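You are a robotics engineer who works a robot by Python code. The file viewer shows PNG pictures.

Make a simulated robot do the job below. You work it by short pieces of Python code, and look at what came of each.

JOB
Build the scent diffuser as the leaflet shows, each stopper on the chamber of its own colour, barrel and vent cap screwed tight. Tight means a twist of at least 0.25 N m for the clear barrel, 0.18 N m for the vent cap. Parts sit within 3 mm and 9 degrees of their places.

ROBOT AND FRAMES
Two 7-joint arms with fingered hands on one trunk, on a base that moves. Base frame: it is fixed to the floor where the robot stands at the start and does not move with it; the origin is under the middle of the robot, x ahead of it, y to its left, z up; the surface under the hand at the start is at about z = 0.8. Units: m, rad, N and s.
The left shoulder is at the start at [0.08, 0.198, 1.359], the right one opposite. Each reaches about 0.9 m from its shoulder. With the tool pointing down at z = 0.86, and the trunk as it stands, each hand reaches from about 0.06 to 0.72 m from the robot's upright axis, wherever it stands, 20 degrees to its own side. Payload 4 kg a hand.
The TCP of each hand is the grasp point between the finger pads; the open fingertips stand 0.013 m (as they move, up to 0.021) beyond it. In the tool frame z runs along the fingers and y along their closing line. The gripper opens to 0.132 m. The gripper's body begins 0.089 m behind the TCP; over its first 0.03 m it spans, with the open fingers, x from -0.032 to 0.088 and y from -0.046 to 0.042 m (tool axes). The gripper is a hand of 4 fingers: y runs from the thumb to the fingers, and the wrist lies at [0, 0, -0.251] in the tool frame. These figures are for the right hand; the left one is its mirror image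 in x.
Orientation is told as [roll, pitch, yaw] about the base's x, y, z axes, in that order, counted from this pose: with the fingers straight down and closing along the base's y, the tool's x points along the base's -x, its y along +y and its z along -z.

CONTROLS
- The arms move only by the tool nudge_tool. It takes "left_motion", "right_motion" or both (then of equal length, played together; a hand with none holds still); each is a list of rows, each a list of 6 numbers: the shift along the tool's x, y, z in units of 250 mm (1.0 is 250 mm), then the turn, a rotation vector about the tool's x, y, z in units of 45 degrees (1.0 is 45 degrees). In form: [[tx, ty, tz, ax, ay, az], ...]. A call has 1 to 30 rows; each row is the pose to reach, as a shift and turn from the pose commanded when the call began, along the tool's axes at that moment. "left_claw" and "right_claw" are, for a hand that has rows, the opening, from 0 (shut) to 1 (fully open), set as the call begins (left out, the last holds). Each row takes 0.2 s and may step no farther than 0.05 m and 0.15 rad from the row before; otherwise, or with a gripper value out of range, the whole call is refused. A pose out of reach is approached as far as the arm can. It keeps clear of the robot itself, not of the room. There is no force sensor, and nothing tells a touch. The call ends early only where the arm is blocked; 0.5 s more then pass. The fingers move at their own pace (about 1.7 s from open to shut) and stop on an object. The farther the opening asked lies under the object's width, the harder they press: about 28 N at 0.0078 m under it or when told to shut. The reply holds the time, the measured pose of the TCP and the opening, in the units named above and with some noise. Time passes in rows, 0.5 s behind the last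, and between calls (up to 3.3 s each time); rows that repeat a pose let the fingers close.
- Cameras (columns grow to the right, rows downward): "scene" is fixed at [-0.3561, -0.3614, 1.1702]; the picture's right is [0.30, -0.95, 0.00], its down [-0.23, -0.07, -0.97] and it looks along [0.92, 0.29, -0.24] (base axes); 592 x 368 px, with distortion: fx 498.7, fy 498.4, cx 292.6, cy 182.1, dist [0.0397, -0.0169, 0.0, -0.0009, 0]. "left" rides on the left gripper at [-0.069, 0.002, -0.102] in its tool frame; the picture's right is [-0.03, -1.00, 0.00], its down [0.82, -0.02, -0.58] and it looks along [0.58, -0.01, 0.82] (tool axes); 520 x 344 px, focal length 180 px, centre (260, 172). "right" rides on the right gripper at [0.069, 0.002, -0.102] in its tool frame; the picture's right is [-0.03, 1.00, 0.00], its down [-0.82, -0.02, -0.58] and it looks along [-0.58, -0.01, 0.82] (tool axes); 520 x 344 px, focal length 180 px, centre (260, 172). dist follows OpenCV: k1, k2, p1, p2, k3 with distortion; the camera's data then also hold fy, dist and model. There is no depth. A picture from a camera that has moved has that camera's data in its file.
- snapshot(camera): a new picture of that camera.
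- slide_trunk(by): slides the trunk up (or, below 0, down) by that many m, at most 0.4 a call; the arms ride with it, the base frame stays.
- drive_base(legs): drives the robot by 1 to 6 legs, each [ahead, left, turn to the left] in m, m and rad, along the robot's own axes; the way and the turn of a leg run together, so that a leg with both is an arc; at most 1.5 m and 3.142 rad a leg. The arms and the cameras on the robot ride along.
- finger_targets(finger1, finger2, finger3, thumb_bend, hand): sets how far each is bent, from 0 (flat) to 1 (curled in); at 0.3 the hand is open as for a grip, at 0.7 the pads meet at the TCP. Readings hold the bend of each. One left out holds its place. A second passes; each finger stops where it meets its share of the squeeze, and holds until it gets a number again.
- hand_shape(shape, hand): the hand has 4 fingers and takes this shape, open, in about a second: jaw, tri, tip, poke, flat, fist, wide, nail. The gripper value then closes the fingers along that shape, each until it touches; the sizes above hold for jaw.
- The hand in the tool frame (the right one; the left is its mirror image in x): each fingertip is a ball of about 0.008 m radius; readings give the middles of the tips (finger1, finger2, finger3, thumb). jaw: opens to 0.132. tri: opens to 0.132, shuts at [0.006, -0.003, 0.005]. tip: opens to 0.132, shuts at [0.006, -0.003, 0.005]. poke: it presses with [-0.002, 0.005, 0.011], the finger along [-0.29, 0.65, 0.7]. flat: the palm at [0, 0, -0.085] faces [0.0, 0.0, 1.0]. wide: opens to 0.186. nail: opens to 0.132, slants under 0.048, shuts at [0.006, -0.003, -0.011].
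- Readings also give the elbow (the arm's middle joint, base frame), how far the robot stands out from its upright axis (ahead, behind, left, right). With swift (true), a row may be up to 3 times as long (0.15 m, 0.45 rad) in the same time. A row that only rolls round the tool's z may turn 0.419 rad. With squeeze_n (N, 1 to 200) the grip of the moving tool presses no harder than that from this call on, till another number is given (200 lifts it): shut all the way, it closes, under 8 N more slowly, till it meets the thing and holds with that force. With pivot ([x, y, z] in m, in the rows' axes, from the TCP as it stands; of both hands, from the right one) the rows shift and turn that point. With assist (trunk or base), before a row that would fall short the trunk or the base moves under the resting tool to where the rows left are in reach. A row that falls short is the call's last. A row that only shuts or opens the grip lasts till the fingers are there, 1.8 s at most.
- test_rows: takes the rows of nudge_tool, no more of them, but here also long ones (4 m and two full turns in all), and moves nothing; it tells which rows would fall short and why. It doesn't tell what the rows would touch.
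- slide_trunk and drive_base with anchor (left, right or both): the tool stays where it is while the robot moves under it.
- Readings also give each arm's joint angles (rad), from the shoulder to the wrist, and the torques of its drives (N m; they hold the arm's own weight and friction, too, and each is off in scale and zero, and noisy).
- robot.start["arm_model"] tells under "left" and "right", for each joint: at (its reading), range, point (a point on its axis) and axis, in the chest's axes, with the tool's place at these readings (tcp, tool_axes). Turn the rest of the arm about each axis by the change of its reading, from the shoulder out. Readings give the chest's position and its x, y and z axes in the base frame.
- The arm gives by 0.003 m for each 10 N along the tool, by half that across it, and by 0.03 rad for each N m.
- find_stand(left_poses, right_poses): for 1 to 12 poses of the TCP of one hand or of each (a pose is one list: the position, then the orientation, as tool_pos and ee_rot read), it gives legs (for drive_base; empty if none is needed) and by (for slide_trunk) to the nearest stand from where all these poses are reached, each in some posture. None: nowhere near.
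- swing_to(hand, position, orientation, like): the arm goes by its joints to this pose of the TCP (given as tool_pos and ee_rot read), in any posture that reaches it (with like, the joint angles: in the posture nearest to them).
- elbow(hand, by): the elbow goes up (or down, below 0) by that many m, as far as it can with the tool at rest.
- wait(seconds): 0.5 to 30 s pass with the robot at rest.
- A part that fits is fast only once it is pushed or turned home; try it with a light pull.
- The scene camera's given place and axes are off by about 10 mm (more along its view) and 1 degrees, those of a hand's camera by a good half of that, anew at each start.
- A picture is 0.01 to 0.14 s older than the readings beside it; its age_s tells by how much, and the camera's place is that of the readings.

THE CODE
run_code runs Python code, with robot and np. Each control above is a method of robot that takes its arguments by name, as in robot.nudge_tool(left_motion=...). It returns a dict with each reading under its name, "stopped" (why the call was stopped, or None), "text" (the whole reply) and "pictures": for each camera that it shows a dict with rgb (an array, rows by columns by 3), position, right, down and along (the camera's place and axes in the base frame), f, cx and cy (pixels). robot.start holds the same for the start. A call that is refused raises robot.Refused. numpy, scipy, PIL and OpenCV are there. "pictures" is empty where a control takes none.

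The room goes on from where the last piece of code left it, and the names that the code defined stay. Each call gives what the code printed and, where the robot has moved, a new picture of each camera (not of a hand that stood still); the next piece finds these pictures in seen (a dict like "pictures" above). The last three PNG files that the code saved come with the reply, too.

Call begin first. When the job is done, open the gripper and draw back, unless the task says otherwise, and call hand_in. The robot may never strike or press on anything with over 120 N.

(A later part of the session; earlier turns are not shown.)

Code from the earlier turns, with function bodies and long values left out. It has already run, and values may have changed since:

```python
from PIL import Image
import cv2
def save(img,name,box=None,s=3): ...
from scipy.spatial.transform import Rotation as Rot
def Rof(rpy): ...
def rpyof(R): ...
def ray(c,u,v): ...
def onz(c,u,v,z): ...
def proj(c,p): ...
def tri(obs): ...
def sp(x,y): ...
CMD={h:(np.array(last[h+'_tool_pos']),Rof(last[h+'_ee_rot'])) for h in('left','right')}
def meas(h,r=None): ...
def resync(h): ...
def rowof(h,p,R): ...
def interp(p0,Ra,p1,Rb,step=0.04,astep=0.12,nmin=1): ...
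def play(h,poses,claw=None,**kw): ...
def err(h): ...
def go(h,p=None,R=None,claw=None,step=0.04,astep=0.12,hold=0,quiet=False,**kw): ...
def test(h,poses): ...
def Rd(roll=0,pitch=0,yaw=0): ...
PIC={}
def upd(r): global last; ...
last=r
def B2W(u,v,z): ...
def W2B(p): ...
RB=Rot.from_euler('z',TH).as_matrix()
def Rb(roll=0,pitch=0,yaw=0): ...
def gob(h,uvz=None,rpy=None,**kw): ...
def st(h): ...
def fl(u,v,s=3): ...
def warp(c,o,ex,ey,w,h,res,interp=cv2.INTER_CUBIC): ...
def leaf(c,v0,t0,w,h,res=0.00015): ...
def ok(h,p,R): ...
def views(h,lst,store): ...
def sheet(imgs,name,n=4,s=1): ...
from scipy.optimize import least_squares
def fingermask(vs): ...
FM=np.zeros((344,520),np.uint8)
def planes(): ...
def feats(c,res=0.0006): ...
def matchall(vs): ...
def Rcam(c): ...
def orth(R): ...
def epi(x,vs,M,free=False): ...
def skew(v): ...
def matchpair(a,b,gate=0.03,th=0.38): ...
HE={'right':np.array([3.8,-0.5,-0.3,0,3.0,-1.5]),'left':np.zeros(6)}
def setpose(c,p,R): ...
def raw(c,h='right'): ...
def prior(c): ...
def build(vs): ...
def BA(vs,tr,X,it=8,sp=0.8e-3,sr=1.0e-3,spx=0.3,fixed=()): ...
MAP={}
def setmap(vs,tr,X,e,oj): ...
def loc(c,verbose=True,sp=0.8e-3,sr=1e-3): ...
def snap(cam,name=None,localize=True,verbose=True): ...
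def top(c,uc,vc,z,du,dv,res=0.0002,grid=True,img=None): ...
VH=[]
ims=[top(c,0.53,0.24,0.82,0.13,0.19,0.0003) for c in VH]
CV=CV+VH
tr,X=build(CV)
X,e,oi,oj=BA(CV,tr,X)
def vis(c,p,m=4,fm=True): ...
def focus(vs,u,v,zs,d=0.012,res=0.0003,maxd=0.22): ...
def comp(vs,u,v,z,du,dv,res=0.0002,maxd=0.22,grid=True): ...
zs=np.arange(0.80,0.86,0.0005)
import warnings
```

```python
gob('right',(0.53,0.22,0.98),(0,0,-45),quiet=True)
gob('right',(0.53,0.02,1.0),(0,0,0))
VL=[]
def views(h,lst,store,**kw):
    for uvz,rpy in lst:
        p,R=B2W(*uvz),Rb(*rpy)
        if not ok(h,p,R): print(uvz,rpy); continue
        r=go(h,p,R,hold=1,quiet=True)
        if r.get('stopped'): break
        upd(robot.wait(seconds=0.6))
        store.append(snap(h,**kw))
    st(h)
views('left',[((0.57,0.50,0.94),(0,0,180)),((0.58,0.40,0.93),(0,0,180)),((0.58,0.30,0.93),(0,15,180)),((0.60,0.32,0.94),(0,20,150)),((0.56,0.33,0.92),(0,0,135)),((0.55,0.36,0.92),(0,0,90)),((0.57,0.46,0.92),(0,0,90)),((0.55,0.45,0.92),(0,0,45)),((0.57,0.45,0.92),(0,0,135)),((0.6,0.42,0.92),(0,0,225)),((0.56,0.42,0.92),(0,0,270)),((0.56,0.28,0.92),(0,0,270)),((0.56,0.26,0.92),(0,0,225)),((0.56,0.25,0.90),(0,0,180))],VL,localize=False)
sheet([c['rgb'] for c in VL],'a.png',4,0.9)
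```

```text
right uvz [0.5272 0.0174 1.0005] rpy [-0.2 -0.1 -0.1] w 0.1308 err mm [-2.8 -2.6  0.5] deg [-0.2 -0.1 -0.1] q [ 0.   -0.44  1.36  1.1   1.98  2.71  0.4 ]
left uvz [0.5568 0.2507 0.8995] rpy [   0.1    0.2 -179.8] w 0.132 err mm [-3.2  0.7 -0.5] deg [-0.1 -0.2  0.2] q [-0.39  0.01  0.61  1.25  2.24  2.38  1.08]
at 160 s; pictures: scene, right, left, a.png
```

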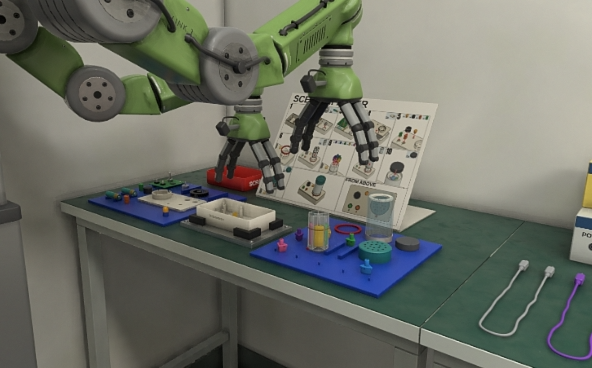

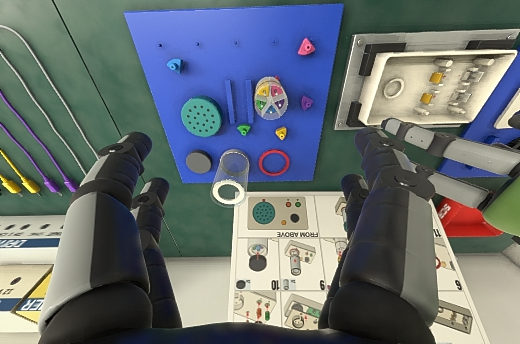

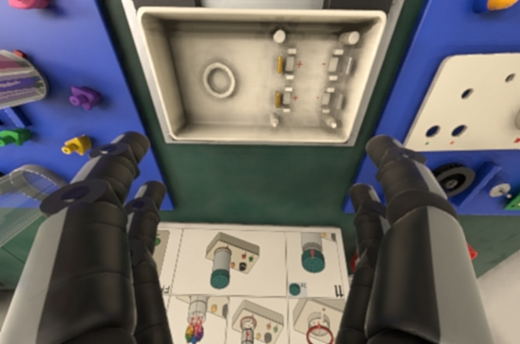

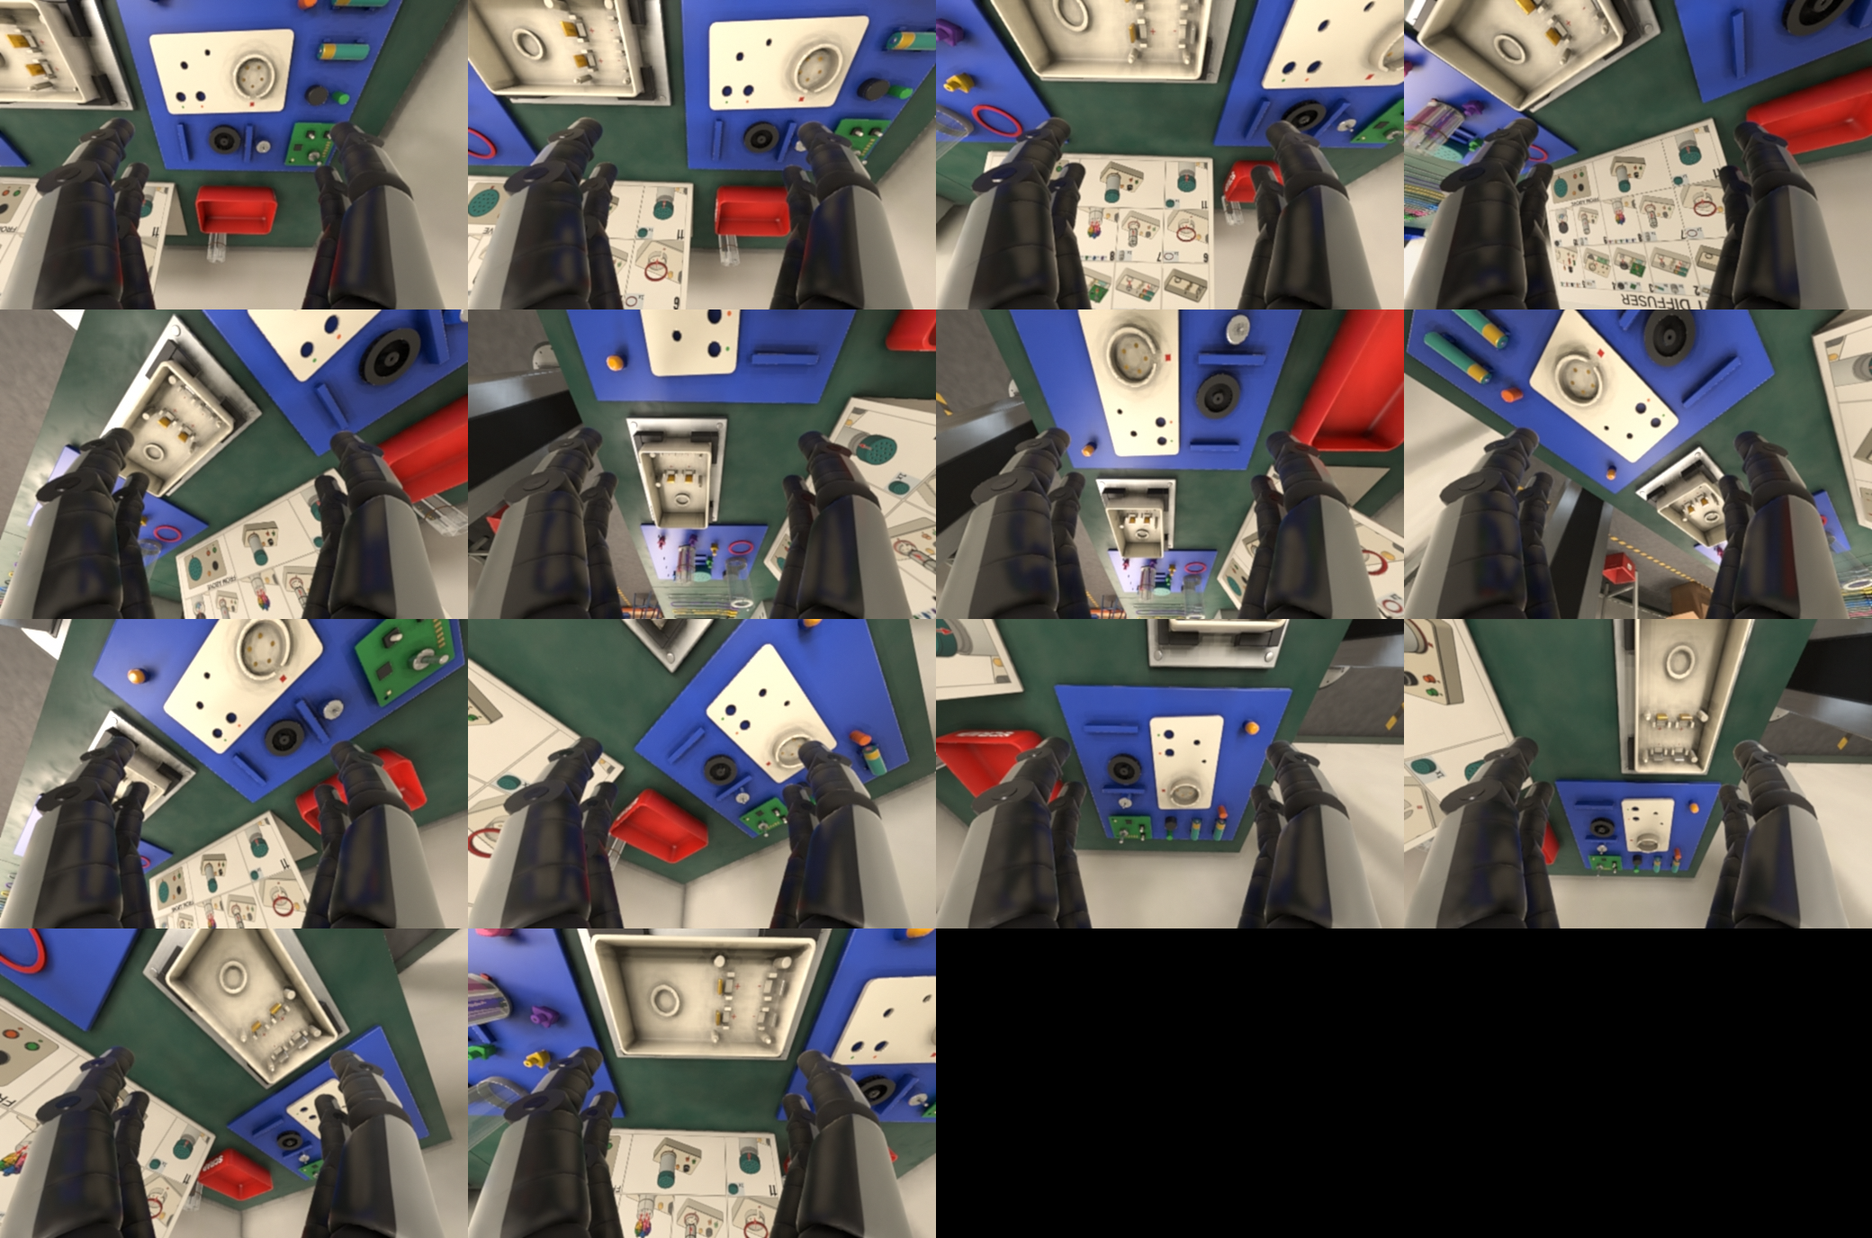

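```python
gob('left',(0.55,0.35,0.92),(0,0,180),quiet=True)
views('left',[((0.50,0.42,0.88),(0,0,180)),((0.50,0.54,0.88),(0,0,180)),((0.52,0.57,0.88),(0,0,180)),((0.58,0.57,0.88),(0,0,180)),((0.66,0.57,0.88),(0,0,180)),((0.65,0.50,0.88),(0,0,180)),((0.60,0.47,0.88),(0,0,180)),((0.62,0.50,0.88),(0,0,90)),((0.60,0.56,0.88),(0,0,90)),((0.50,0.55,0.88),(0,0,90)),((0.48,0.54,0.88),(0,0,0)),((0.58,0.54,0.88),(0,0,0)),((0.58,0.54,0.88),(0,0,90)),((0.6,0.54,0.88),(0,0,180)),((0.61,0.57,0.88),(0,0,270)),((0.52,0.57,0.88),(0,0,270))],VL,localize=False)
FMR=FM.copy(); FML=np.zeros_like(FM)
cv2.fillPoly(FML,[np.array([(0,344),(15,250),(36,188),(88,141),(130,123),(155,138),(170,185),(166,250),(172,344)],np.int32),np.array([(331,344),(348,240),(346,185),(361,133),(387,128),(433,152),(464,218),(499,344)],np.int32)],1)
def fm(c): return c['fm'] if 'fm' in c else (FML if c.get('hand')=='left' else FMR)
_feats=feats
def feats(c,res=0.0006):
    global FM
    FM=fm(c); r=_feats(c,res); FM=FMR; return r
def vis(c,p,m=4):
    if (p-c['position'])@c['along']<0.03: return False
    u,v=proj(c,p)
    return m<u<520-m and m<v<344-m and not fm(c)[int(v),int(u)]
def comp(vs,u,v,z,du,dv,res=0.0002,maxd=0.22,grid=True):
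    p=B2W(u,v,z); use=[c for c in vs if vis(c,p,10) and np.linalg.norm(c['position']-p)<maxd]
    A=np.array([top(c,u,v,z,du,dv,res,False) for c in use]).astype(float)
    Mk=np.array([top({**c,'rgb':((1-fm(c))*255).astype(np.uint8)},u,v,z,du,dv,res,False)>250 for c in use])
    A[~Mk]=np.nan
    return top(None,u,v,z,du,dv,res,grid,np.nan_to_num(np.nanmedian(A,0)).astype(np.uint8))
# first guess for the left mount from views that see the map
xs=[]
for c in VL:
    p0,Rp=prior(c); c['F']=feats(c)
ML=matchall(VL); print(ML.shape)
s=least_squares(lambda x:np.r_[epi(x,VL,ML),x[6:]*100],np.zeros(10),loss='cauchy',f_scale=0.3); print(s.x)
HE['left']=s.x[:6].copy()
for c in VL: setpose(c,*prior(c))
CV=CV+VL
for _ in range(2):
    tr,X=build(CV); X,e,oi,oj=BA(CV,tr,X)
setmap(CV,tr,X,e,oj)
for i,c in enumerate(CV):
    if i<30: continue
    p0,Rp=prior(c); print(i,(oi==i).sum(),np.round(np.median(e[oi==i]),2) if (oi==i).any() else '',np.round((c['position']-p0)*1e3,1),np.round(Rot.from_matrix(Rp.T@Rcam(c)).as_rotvec()*1e3,1))
```

```text
left uvz [0.5208 0.5692 0.8799] rpy [  0.2  -0.2 -90.1] w 0.132 err mm [ 0.8 -0.8 -0.1] deg [-0.2 -0.2 -0.1] q [ 0.4  -0.06  0.48  1.48  2.23  2.41  1.83]
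(4022, 7)
[  2.8427  -2.451    6.1021   6.4876 -11.1591   6.6508   0.      -0.       0.0004  -0.0006]
tracks 1308 median px 0.1477255419776024 HE {'right': array([ 4.6467, -0.2095, -0.4421, -0.9615,  2.8296, -1.353 ]), 'left': array([  3.0609,  -3.8151,   8.3223,   6.9867, -12.1211,   5.5811])}
tracks 1402 median px 0.15314127968635063 HE {'right': array([ 4.642 , -0.2001, -0.4484, -0.9664,  2.9091, -1.4968]), 'left': array([  3.0759,  -3.8983,   8.3613,   6.9146, -12.2214,   5.72  ])}
30 48 0.18 [-0.1  0.3 -0.1] [ 0.4 -0.3  1.2]
31 127 0.16 [-0.7  0.2 -1.2] [0.  0.2 0.9]
32 259 0.16 [-0.8  0.1 -0.2] [-0.4 -0.7 -0.9]
33 301 0.18 [-0.5 -0.2 -0.2] [ 0.6 -0.1 -0.2]
34 122 0.13 [-0.1 -0.6  0.1] [-0.5  0.7 -1.4]
35 48 0.23 [0.3 0.9 0.8] [0.1 0.7 0.8]
36 35 0.19 [-0.8  0.2  0.4] [ 0.1 -0.1 -0.3]
37 41 0.15 [ 0.3 -0.3 -0.1] [-0.2 -0.4  1.6]
38 162 0.16 [-0.5 -1.2  0.4] [ 0.3 -0.2 -0.2]
39 32 0.21 [ 0.1 -0.4  0.3] [-0.3 -0.4  0.6]
40 29 0.33 [0.5 1.  0.3] [-0.3 -0.2  0.3]
41 42 0.16 [-0.6  0.9  0. ] [-0.4  0.1  0.3]
42 93 0.2 [-0.6  0.2 -0.3] [ 0.4  0.5 -0.3]
43 185 0.16 [-0.1 -0.7  0.1] [-0.6  0.2 -1. ]
44 45 0.24 [-1.  -0.9  0.8] [-0.4 -0.4 -0.3]
45 11 0.1 [ 0.2  0.5 -0.3] [ 0.   0.3 -0.2]
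46 13 0.3 [0.8 0.6 0.2] [-0.1  0.4  0.2]
47 26 0.22 [-0.4  0.   1.1] [-0.  -0.4 -0.1]
48 15 0.14 [ 0.8  0.9 -0.3] [0.1 0.4 0.3]
49 24 0.14 [ 0.3 -0.3  0.7] [-0.3 -0.7  0.3]
50 38 0.16 [-0.1  0.9  0.2] [-0.1  0.3 -0.8]
51 31 0.2 [-1.  -0.2  0.1] [ 0.7 -0.5 -0.4]
52 27 0.19 [-0.8 -0.4 -0.7] [-0.4  0.3 -0.6]
53 12 0.17 [ 0.5 -0.2 -1.1] [ 0.3 -0.3 -0.4]
54 5 0.06 [-0.2  0.1 -0.2] [-0.   0.1 -0.1]
55 15 0.18 [-0.7 -0.6 -1. ] [ 0.  -0.1  0. ]
56 22 0.19 [0.2 0.5 0.3] [ 0.4 -0.1  0.3]
57 34 0.14 [ 0.1 -0.  -0.6] [0.2 0.3 0.1]
58 18 0.11 [-0.5 -0.6  0.4] [0.2 0.2 0.1]
59 26 0.13 [-0.6 -0.4 -0.5] [0.3 0.1 0. ]
at 200 s; pictures: scene, left
```

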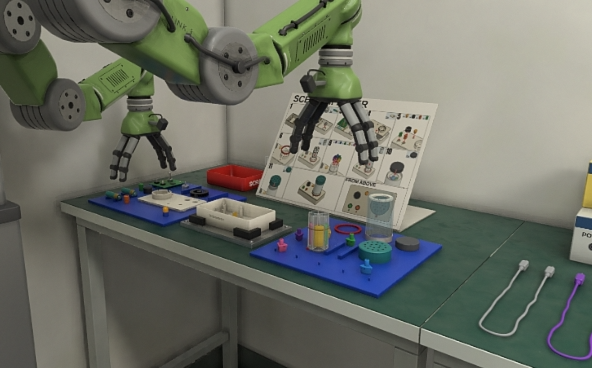

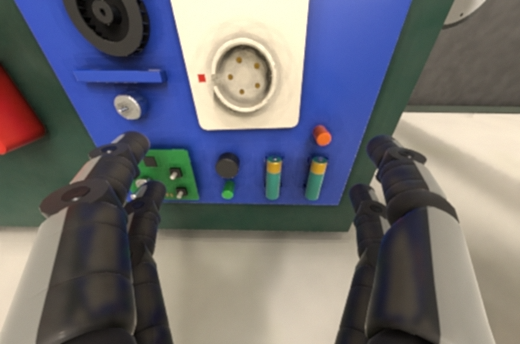

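```python
VLc=VL[14:]
Image.fromarray(comp(VLc,0.55,0.50,0.822,0.28,0.28,0.00025,0.25)).save('a.png')
save(VLc[1]['rgb'][::-1,::-1],'b.png',(100,150,420,344),5)
save(VLc[4]['rgb'][::-1,::-1],'c.png',(100,150,420,344),5)
```

```text
at 200 s; pictures: a.png, b.png, c.png
```

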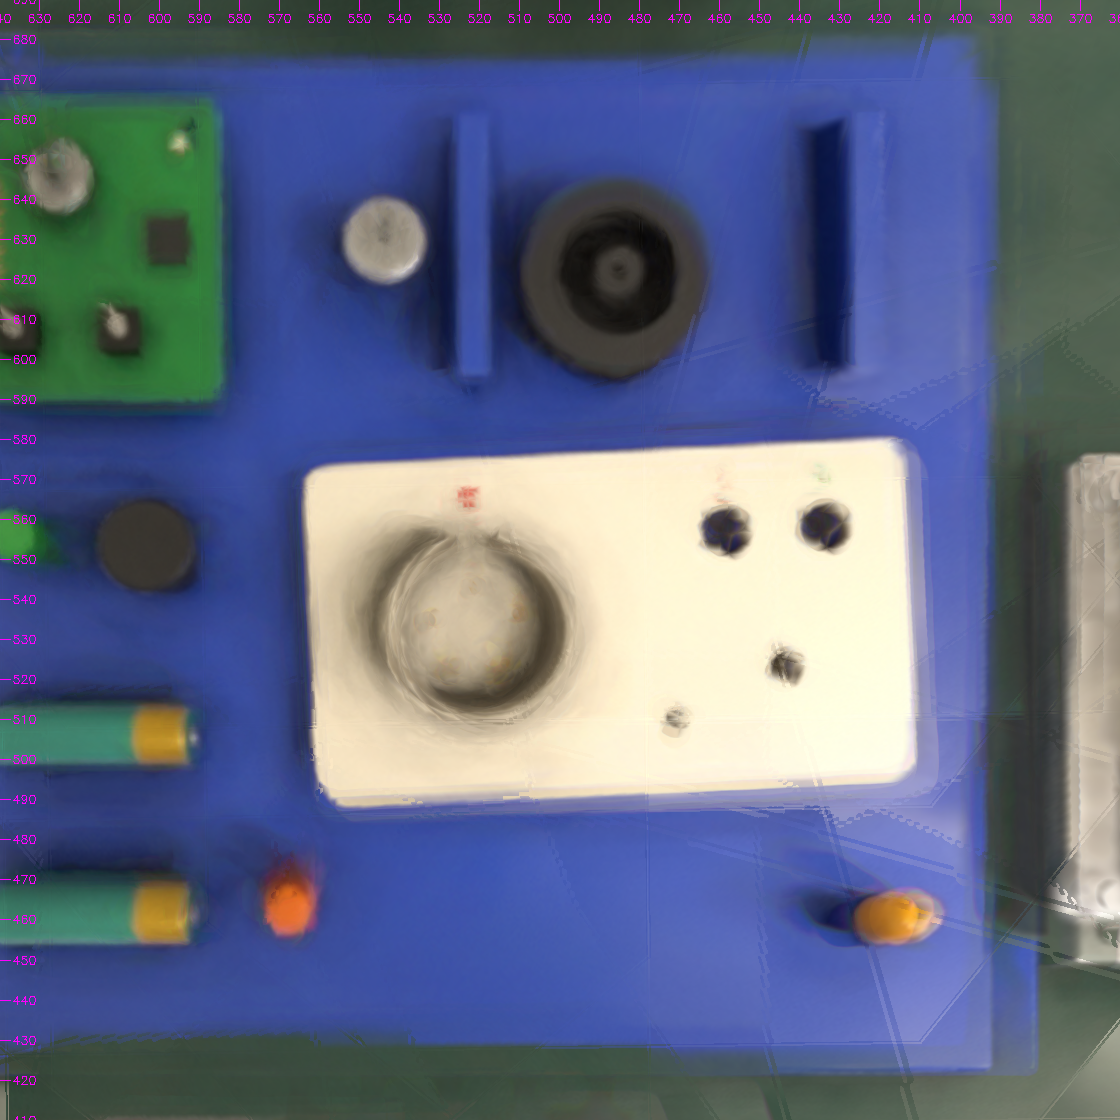

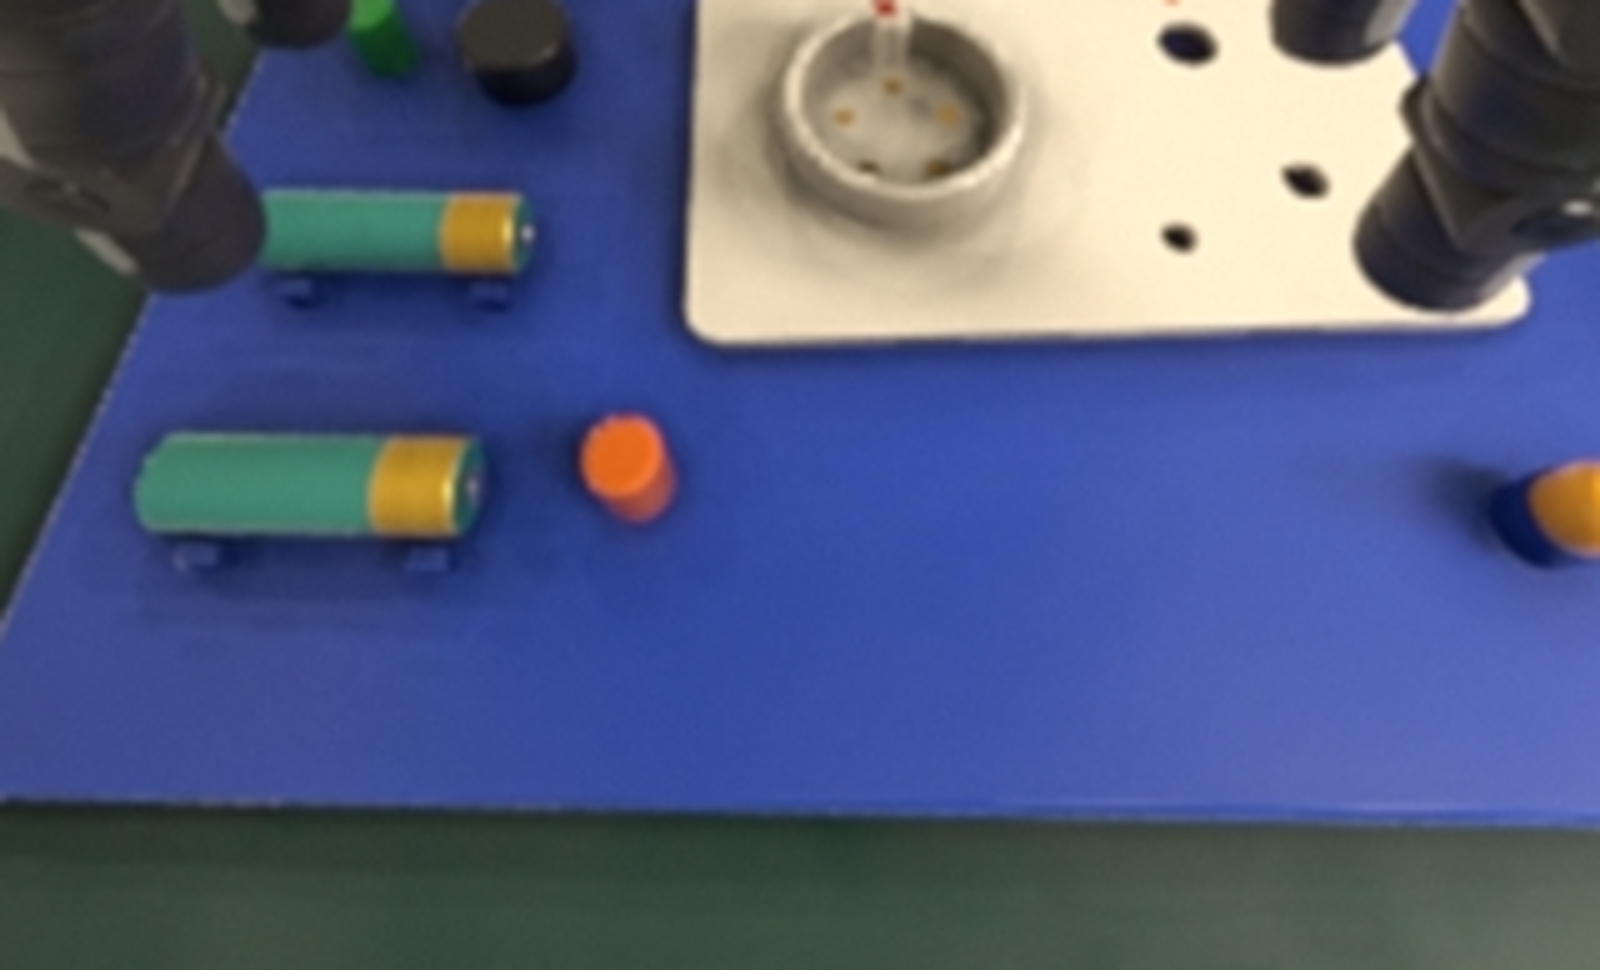

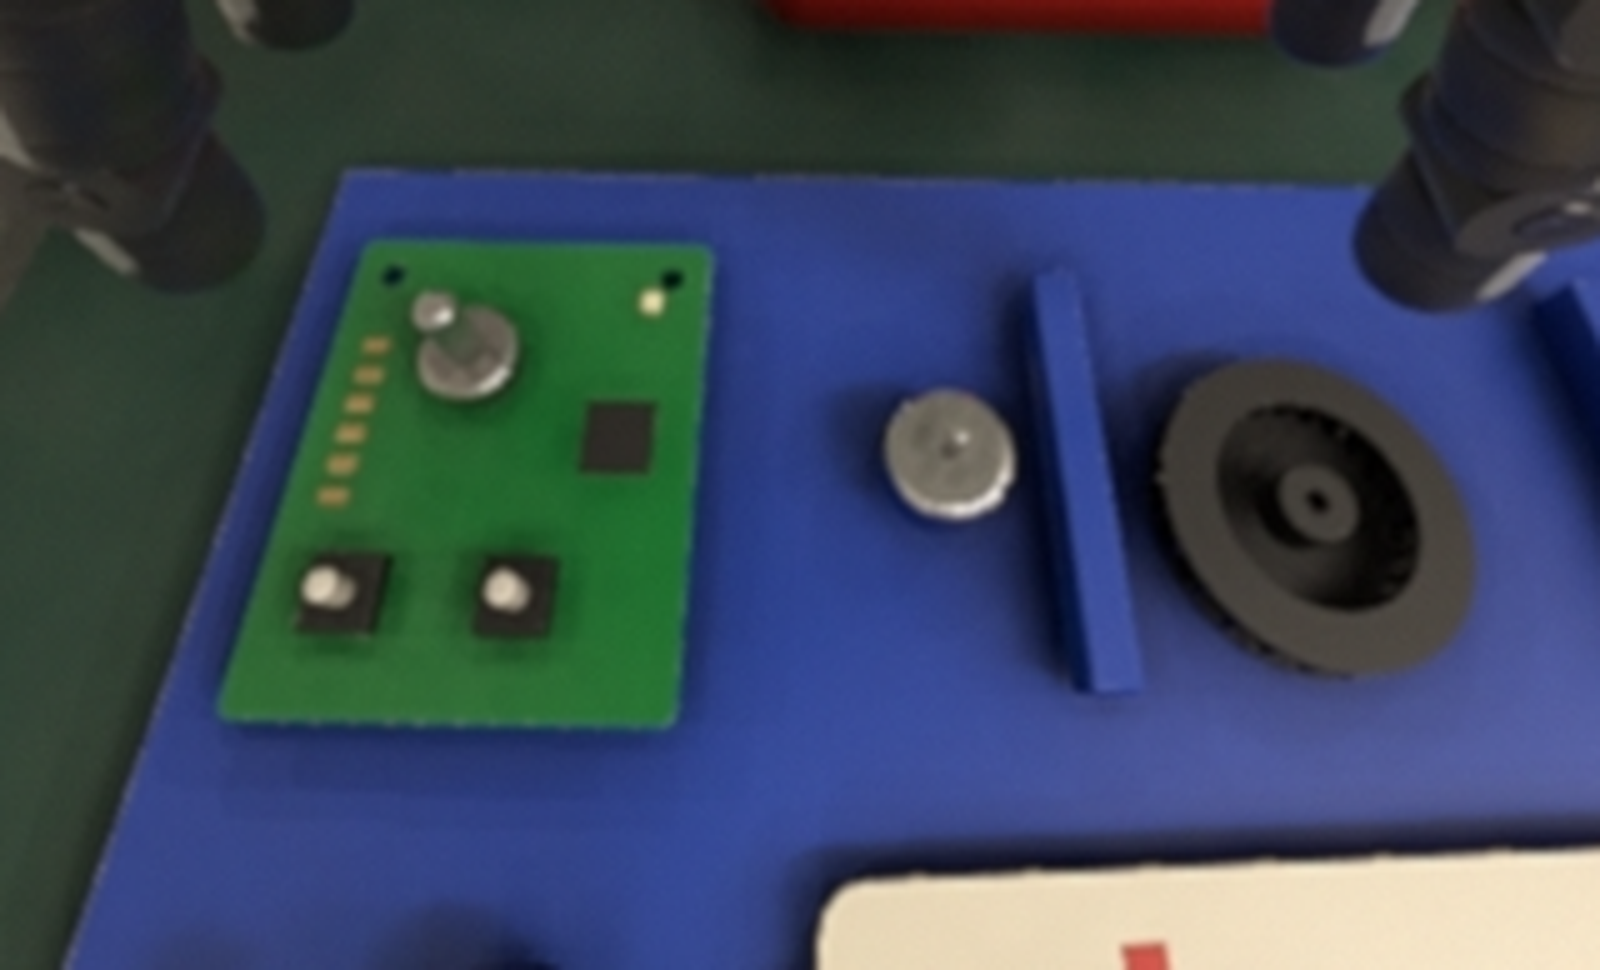

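```python
from scipy.spatial import ConvexHull
from scipy.ndimage import map_coordinates, gaussian_filter
def Wm(P): return (np.asarray(P,float)*1e-3)@RB.T      # bench mm -> world m
def Bm(P): return (np.asarray(P,float)@RB)*1e3
ANG=np.linspace(0,2*np.pi,48,endpoint=False)
def circ(u,v,z,r,ax=(0,0,1)):
    ax=np.array(ax,float);ax/=np.linalg.norm(ax); a=np.cross(ax,[1,0,0]) if abs(ax[0])<0.9 else np.cross(ax,[0,1,0]); a/=np.linalg.norm(a); b=np.cross(ax,a)
    return np.array([u,v,z])+r*(np.cos(ANG)[:,None]*a+np.sin(ANG)[:,None]*b)
def cyl(u,v,z0,z1,r): return np.vstack([circ(u,v,z0,r),circ(u,v,z1,r)])
def rrect(u,v,z,a,b,yaw,r=0.5):
    t=np.linspace(0,np.pi/2,7); P=[]
    for k,(sx,sy) in enumerate([(1,1),(-1,1),(-1,-1),(1,-1)]):
        P+=list(np.c_[sx*(a/2-r)+r*np.cos(t+k*np.pi/2),sy*(b/2-r)+r*np.sin(t+k*np.pi/2)])
    P=np.array(P); y=np.radians(yaw); P=P@np.array([[np.cos(y),np.sin(y)],[-np.sin(y),np.cos(y)]])
    return np.c_[P+[u,v],np.full(len(P),z)]
def hull(c,P):
    q=proj(c,Wm(P)); return q[ConvexHull(q).vertices]
def resamp(H,ds=1.5):
    E=np.roll(H,-1,0)-H; L=np.linalg.norm(E,axis=1); cs=np.r_[0,np.cumsum(L)]
    s=np.arange(0,cs[-1],min(ds,cs[-1]/16)); i=np.searchsorted(cs,s,'right')-1
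    return H[i]+E[i]*((s-cs[i])/L[i])[:,None],np.c_[E[i,1],-E[i,0]]/L[i][:,None]
def sdist(H,Q):
    E=np.roll(H,-1,0)-H; N=np.c_[E[:,1],-E[:,0]]/np.maximum(np.linalg.norm(E,axis=1),1e-9)[:,None]
    return (Q@N.T-(H*N).sum(1)).max(1)
def edges(c,H,rad,usemask=True,thr=6,chan=None):
    p,n=resamp(H); g=(p[:,0]>3)&(p[:,0]<516)&(p[:,1]>3)&(p[:,1]<340); p=p[g];n=n[g]
    if usemask: g=fm(c)[p[:,1].astype(int),p[:,0].astype(int)]==0; p=p[g];n=n[g]
    if not len(p): return np.zeros((0,2))
    if 'sm' not in c: c['sm']=gaussian_filter(c['rgb'].astype(float),(0.5,0.5,0))
    t=np.arange(-rad-0.5,rad+0.51,0.25); Q=p[:,None]+t[None,:,None]*n[:,None]
    I=np.stack([map_coordinates(c['sm'][...,k],[Q[...,1],Q[...,0]],order=1,mode='nearest') for k in range(3)],-1)
    D=I[:,4:]-I[:,:-4]; tt=t[2:-2]
    G=np.linalg.norm(D,axis=2) if chan is None else -(D@np.array(chan,float))
    k=G.argmax(1); g=(k>0)&(k<len(tt)-1)&(G.max(1)>thr); i=np.where(g)[0];k=k[g]
    a,b,d=G[i,k-1],G[i,k],G[i,k+1]; off=0.25*0.5*(a-d)/np.minimum(a-2*b+d,-1e-6)
    return p[i]+(tt[k]+off)[:,None]*n[i]
def fit(model,x0,vs,sig=None,rads=(3,2,1.5,1.2),usemask=True,chan=None,show=None,quiet=False,sel=None,pad=10):
    x=np.array(x0,float); x0=x.copy(); sig=np.full(len(x),10.) if sig is None else np.array(sig,float)
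    mod=(lambda x,c:model(x,c)) if model.__code__.co_argcount==2 else (lambda x,c:model(x))
    for rad in rads:
        E=[[edges(c,hull(c,P),rad,usemask,chan=(chan[k] if isinstance(chan,list) else chan)) for k,P in enumerate(mod(x,c))] for c in vs]
        if sel is not None: E=[[q[sel(c,k,q)] if len(q) else q for k,q in enumerate(Ec)] for c,Ec in zip(vs,E)]
        def res(x): return np.concatenate([sdist(hull(c,P),q) for c,Ec in zip(vs,E) for P,q in zip(mod(x,c),Ec) if len(q)]+[(x-x0)/sig*0.6])
        nr=len(res(x))-len(x)
        for _ in range(3):
            r=res(x); w=1/np.sqrt(1+(r/0.35)**2); w[nr:]=1
            s=least_squares(lambda d:res(x+d)*w,np.zeros(len(x)),diff_step=None,jac=lambda d:np.stack([(res(x+d+0.02*np.eye(len(x))[k])-res(x+d-0.02*np.eye(len(x))[k]))*w/0.04 for k in range(len(x))],1),max_nfev=3); x=x+s.x
    r=res(x)[:nr]
    if not quiet: print('fit',np.round(x,2),'n',nr,'med',np.round(np.median(np.abs(r)),2))
    if show: overlay(vs,lambda c:mod(x,c),show,pad=pad)
    return x
def crop(c,shapes,pad=10,size=380,pts=None,draw=True):
    Hs=[hull(c,P) for P in shapes]; A=np.vstack(Hs); ce=(A.min(0)+A.max(0))/2; w=(A.max(0)-A.min(0)).max()+2*pad; s=size/w
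    Mx=np.array([[-s,0,size/2+s*ce[0]],[0,-s,size/2+s*ce[1]]]) if c.get('hand') else np.array([[s,0,size/2-s*ce[0]],[0,s,size/2-s*ce[1]]])
    im=cv2.warpAffine(c['rgb'],Mx,(size,size),flags=cv2.INTER_CUBIC)
    if draw:
        for H in Hs:
            p,_=resamp(H,5/s)
            for q in p@Mx[:,:2].T+Mx[:,2]: cv2.circle(im,(int(round(q[0]*16)),int(round(q[1]*16))),14,(255,0,255),-1,cv2.LINE_AA,4)
    return im
def overlay(vs,shapes,name,pad=10,size=380,n=4):
    vs=vs[:12]
    if len(vs)<=2: size=750
    elif len(vs)<=6: size=520;n=3
    sheet([crop(c,shapes(c) if callable(shapes) else shapes,pad,size) for c in vs],name,min(n,len(vs)))
def near(vs,uvz,maxd=0.21,m=15):
    p=Wm(uvz); r=[c for c in vs if vis(c,p,m) and np.linalg.norm(c['position']-p)<maxd]
    return sorted(r,key=lambda c:np.linalg.norm(c['position']-p))
zs=np.arange(0.80,0.86,0.0005)
for n,(u,v,d) in dict(motor=(0.63,0.544,0.025),fan=(0.622,0.486,0.05),fanhub=(0.622,0.486,0.012),coverhole=(0.557,0.445,0.04),covermark=(0.565,0.523,0.01),collarpads=(0.533,0.522,0.028),chip=(0.63,0.598,0.015),btn=(0.607,0.611,0.008),knob=(0.553,0.603,0.026),orange=(0.463,0.568,0.015),led=(0.461,0.418,0.018),cell=(0.462,0.603,0.02),rail=(0.66,0.522,0.012)).items():
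    print(n,focus(VL,u,v,zs,d))
MOT=fit(lambda x:[circ(x[0],x[1],x[2],x[3])],[630,544,823,10],near(VL,(630,544,822)),show='a.png')
```

```text
motor (np.float64(0.8234999999999975), np.float64(0.91), 13)
fan (np.float64(0.8174999999999981), np.float64(0.66), 14)
fanhub (np.float64(0.8194999999999979), np.float64(0.85), 14)
coverhole (np.float64(0.8154999999999983), np.float64(0.84), 16)
covermark (np.float64(0.8164999999999982), np.float64(0.94), 17)
collarpads (np.float64(0.8194999999999979), np.float64(0.67), 17)
chip (np.float64(0.8179999999999981), np.float64(0.94), 9)
btn (np.float64(0.8289999999999969), np.float64(0.87), 11)
knob (np.float64(0.808999999999999), np.float64(0.59), 12)
orange (np.float64(0.8524999999999943), np.float64(0.89), 10)
led (np.float64(0.8249999999999973), np.float64(0.75), 6)
cell (np.float64(0.8229999999999975), np.float64(0.88), 7)
rail (np.float64(0.8204999999999978), np.float64(0.83), 12)
fit [629.3  543.89 823.44  10.22] n 606 med 0.22
at 200 s; pictures: a.png
```

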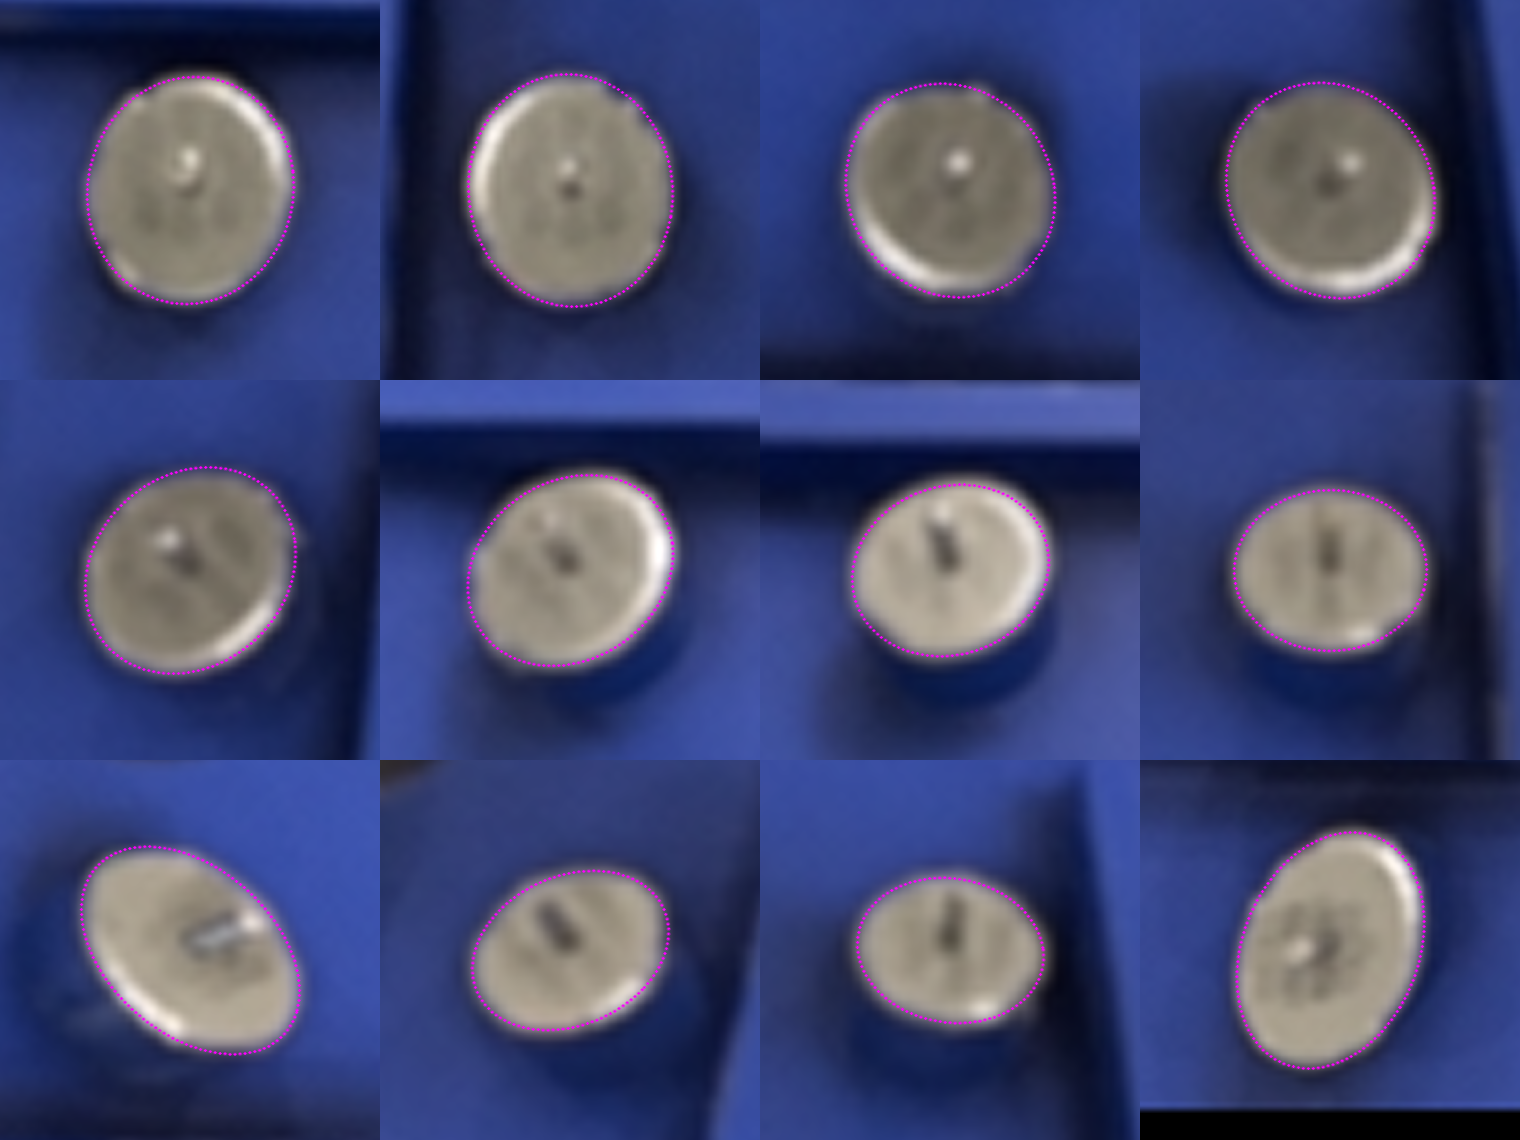

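```python
FAN=fit(lambda x:[circ(x[0],x[1],x[2],x[3]),circ(x[0],x[1],x[2],x[4]),circ(x[0],x[1],x[6],x[5])],[622,486,818,23,14.5,5.5,819],near(VL,(622,486,818)),show='a.png')
def cellm(u,v,z,yaw,r=7.2,L=49):
    a=np.array([-np.sin(np.radians(yaw)),np.cos(np.radians(yaw)),0]); c0=np.array([u,v,z])
    return np.vstack([circ(*(c0+a*L/2),r,a),circ(*(c0-a*L/2),r,a)])
C1=fit(lambda x:[cellm(*x)],[462,617,821,0,7.2,49],near(VL,(462,610,822)),show='b.png')
C2=fit(lambda x:[cellm(*x)],[506,617,821,0,7.2,49],near(VL,(506,610,822)))
PCB=fit(lambda x:[rrect(x[0],x[1],x[2],x[3],x[4],x[5],2)],[627,617,816,75,64,0],near(VL,(627,610,818)),show='c.png',rads=(5,3,2,1.5))
```

```text
fit [623.7  484.41 818.72  24.09  15.64   5.84 819.29] n 2185 med 0.21
fit [461.23 616.97 819.52   0.22   7.23  48.39] n 701 med 0.24
fit [506.05 617.03 819.36  -0.05   7.25  48.44] n 794 med 0.24
fit [627.34 616.01 817.28  71.44  61.52   0.01] n 1135 med 0.21
at 200 s; pictures: a.png, b.png, c.png
```

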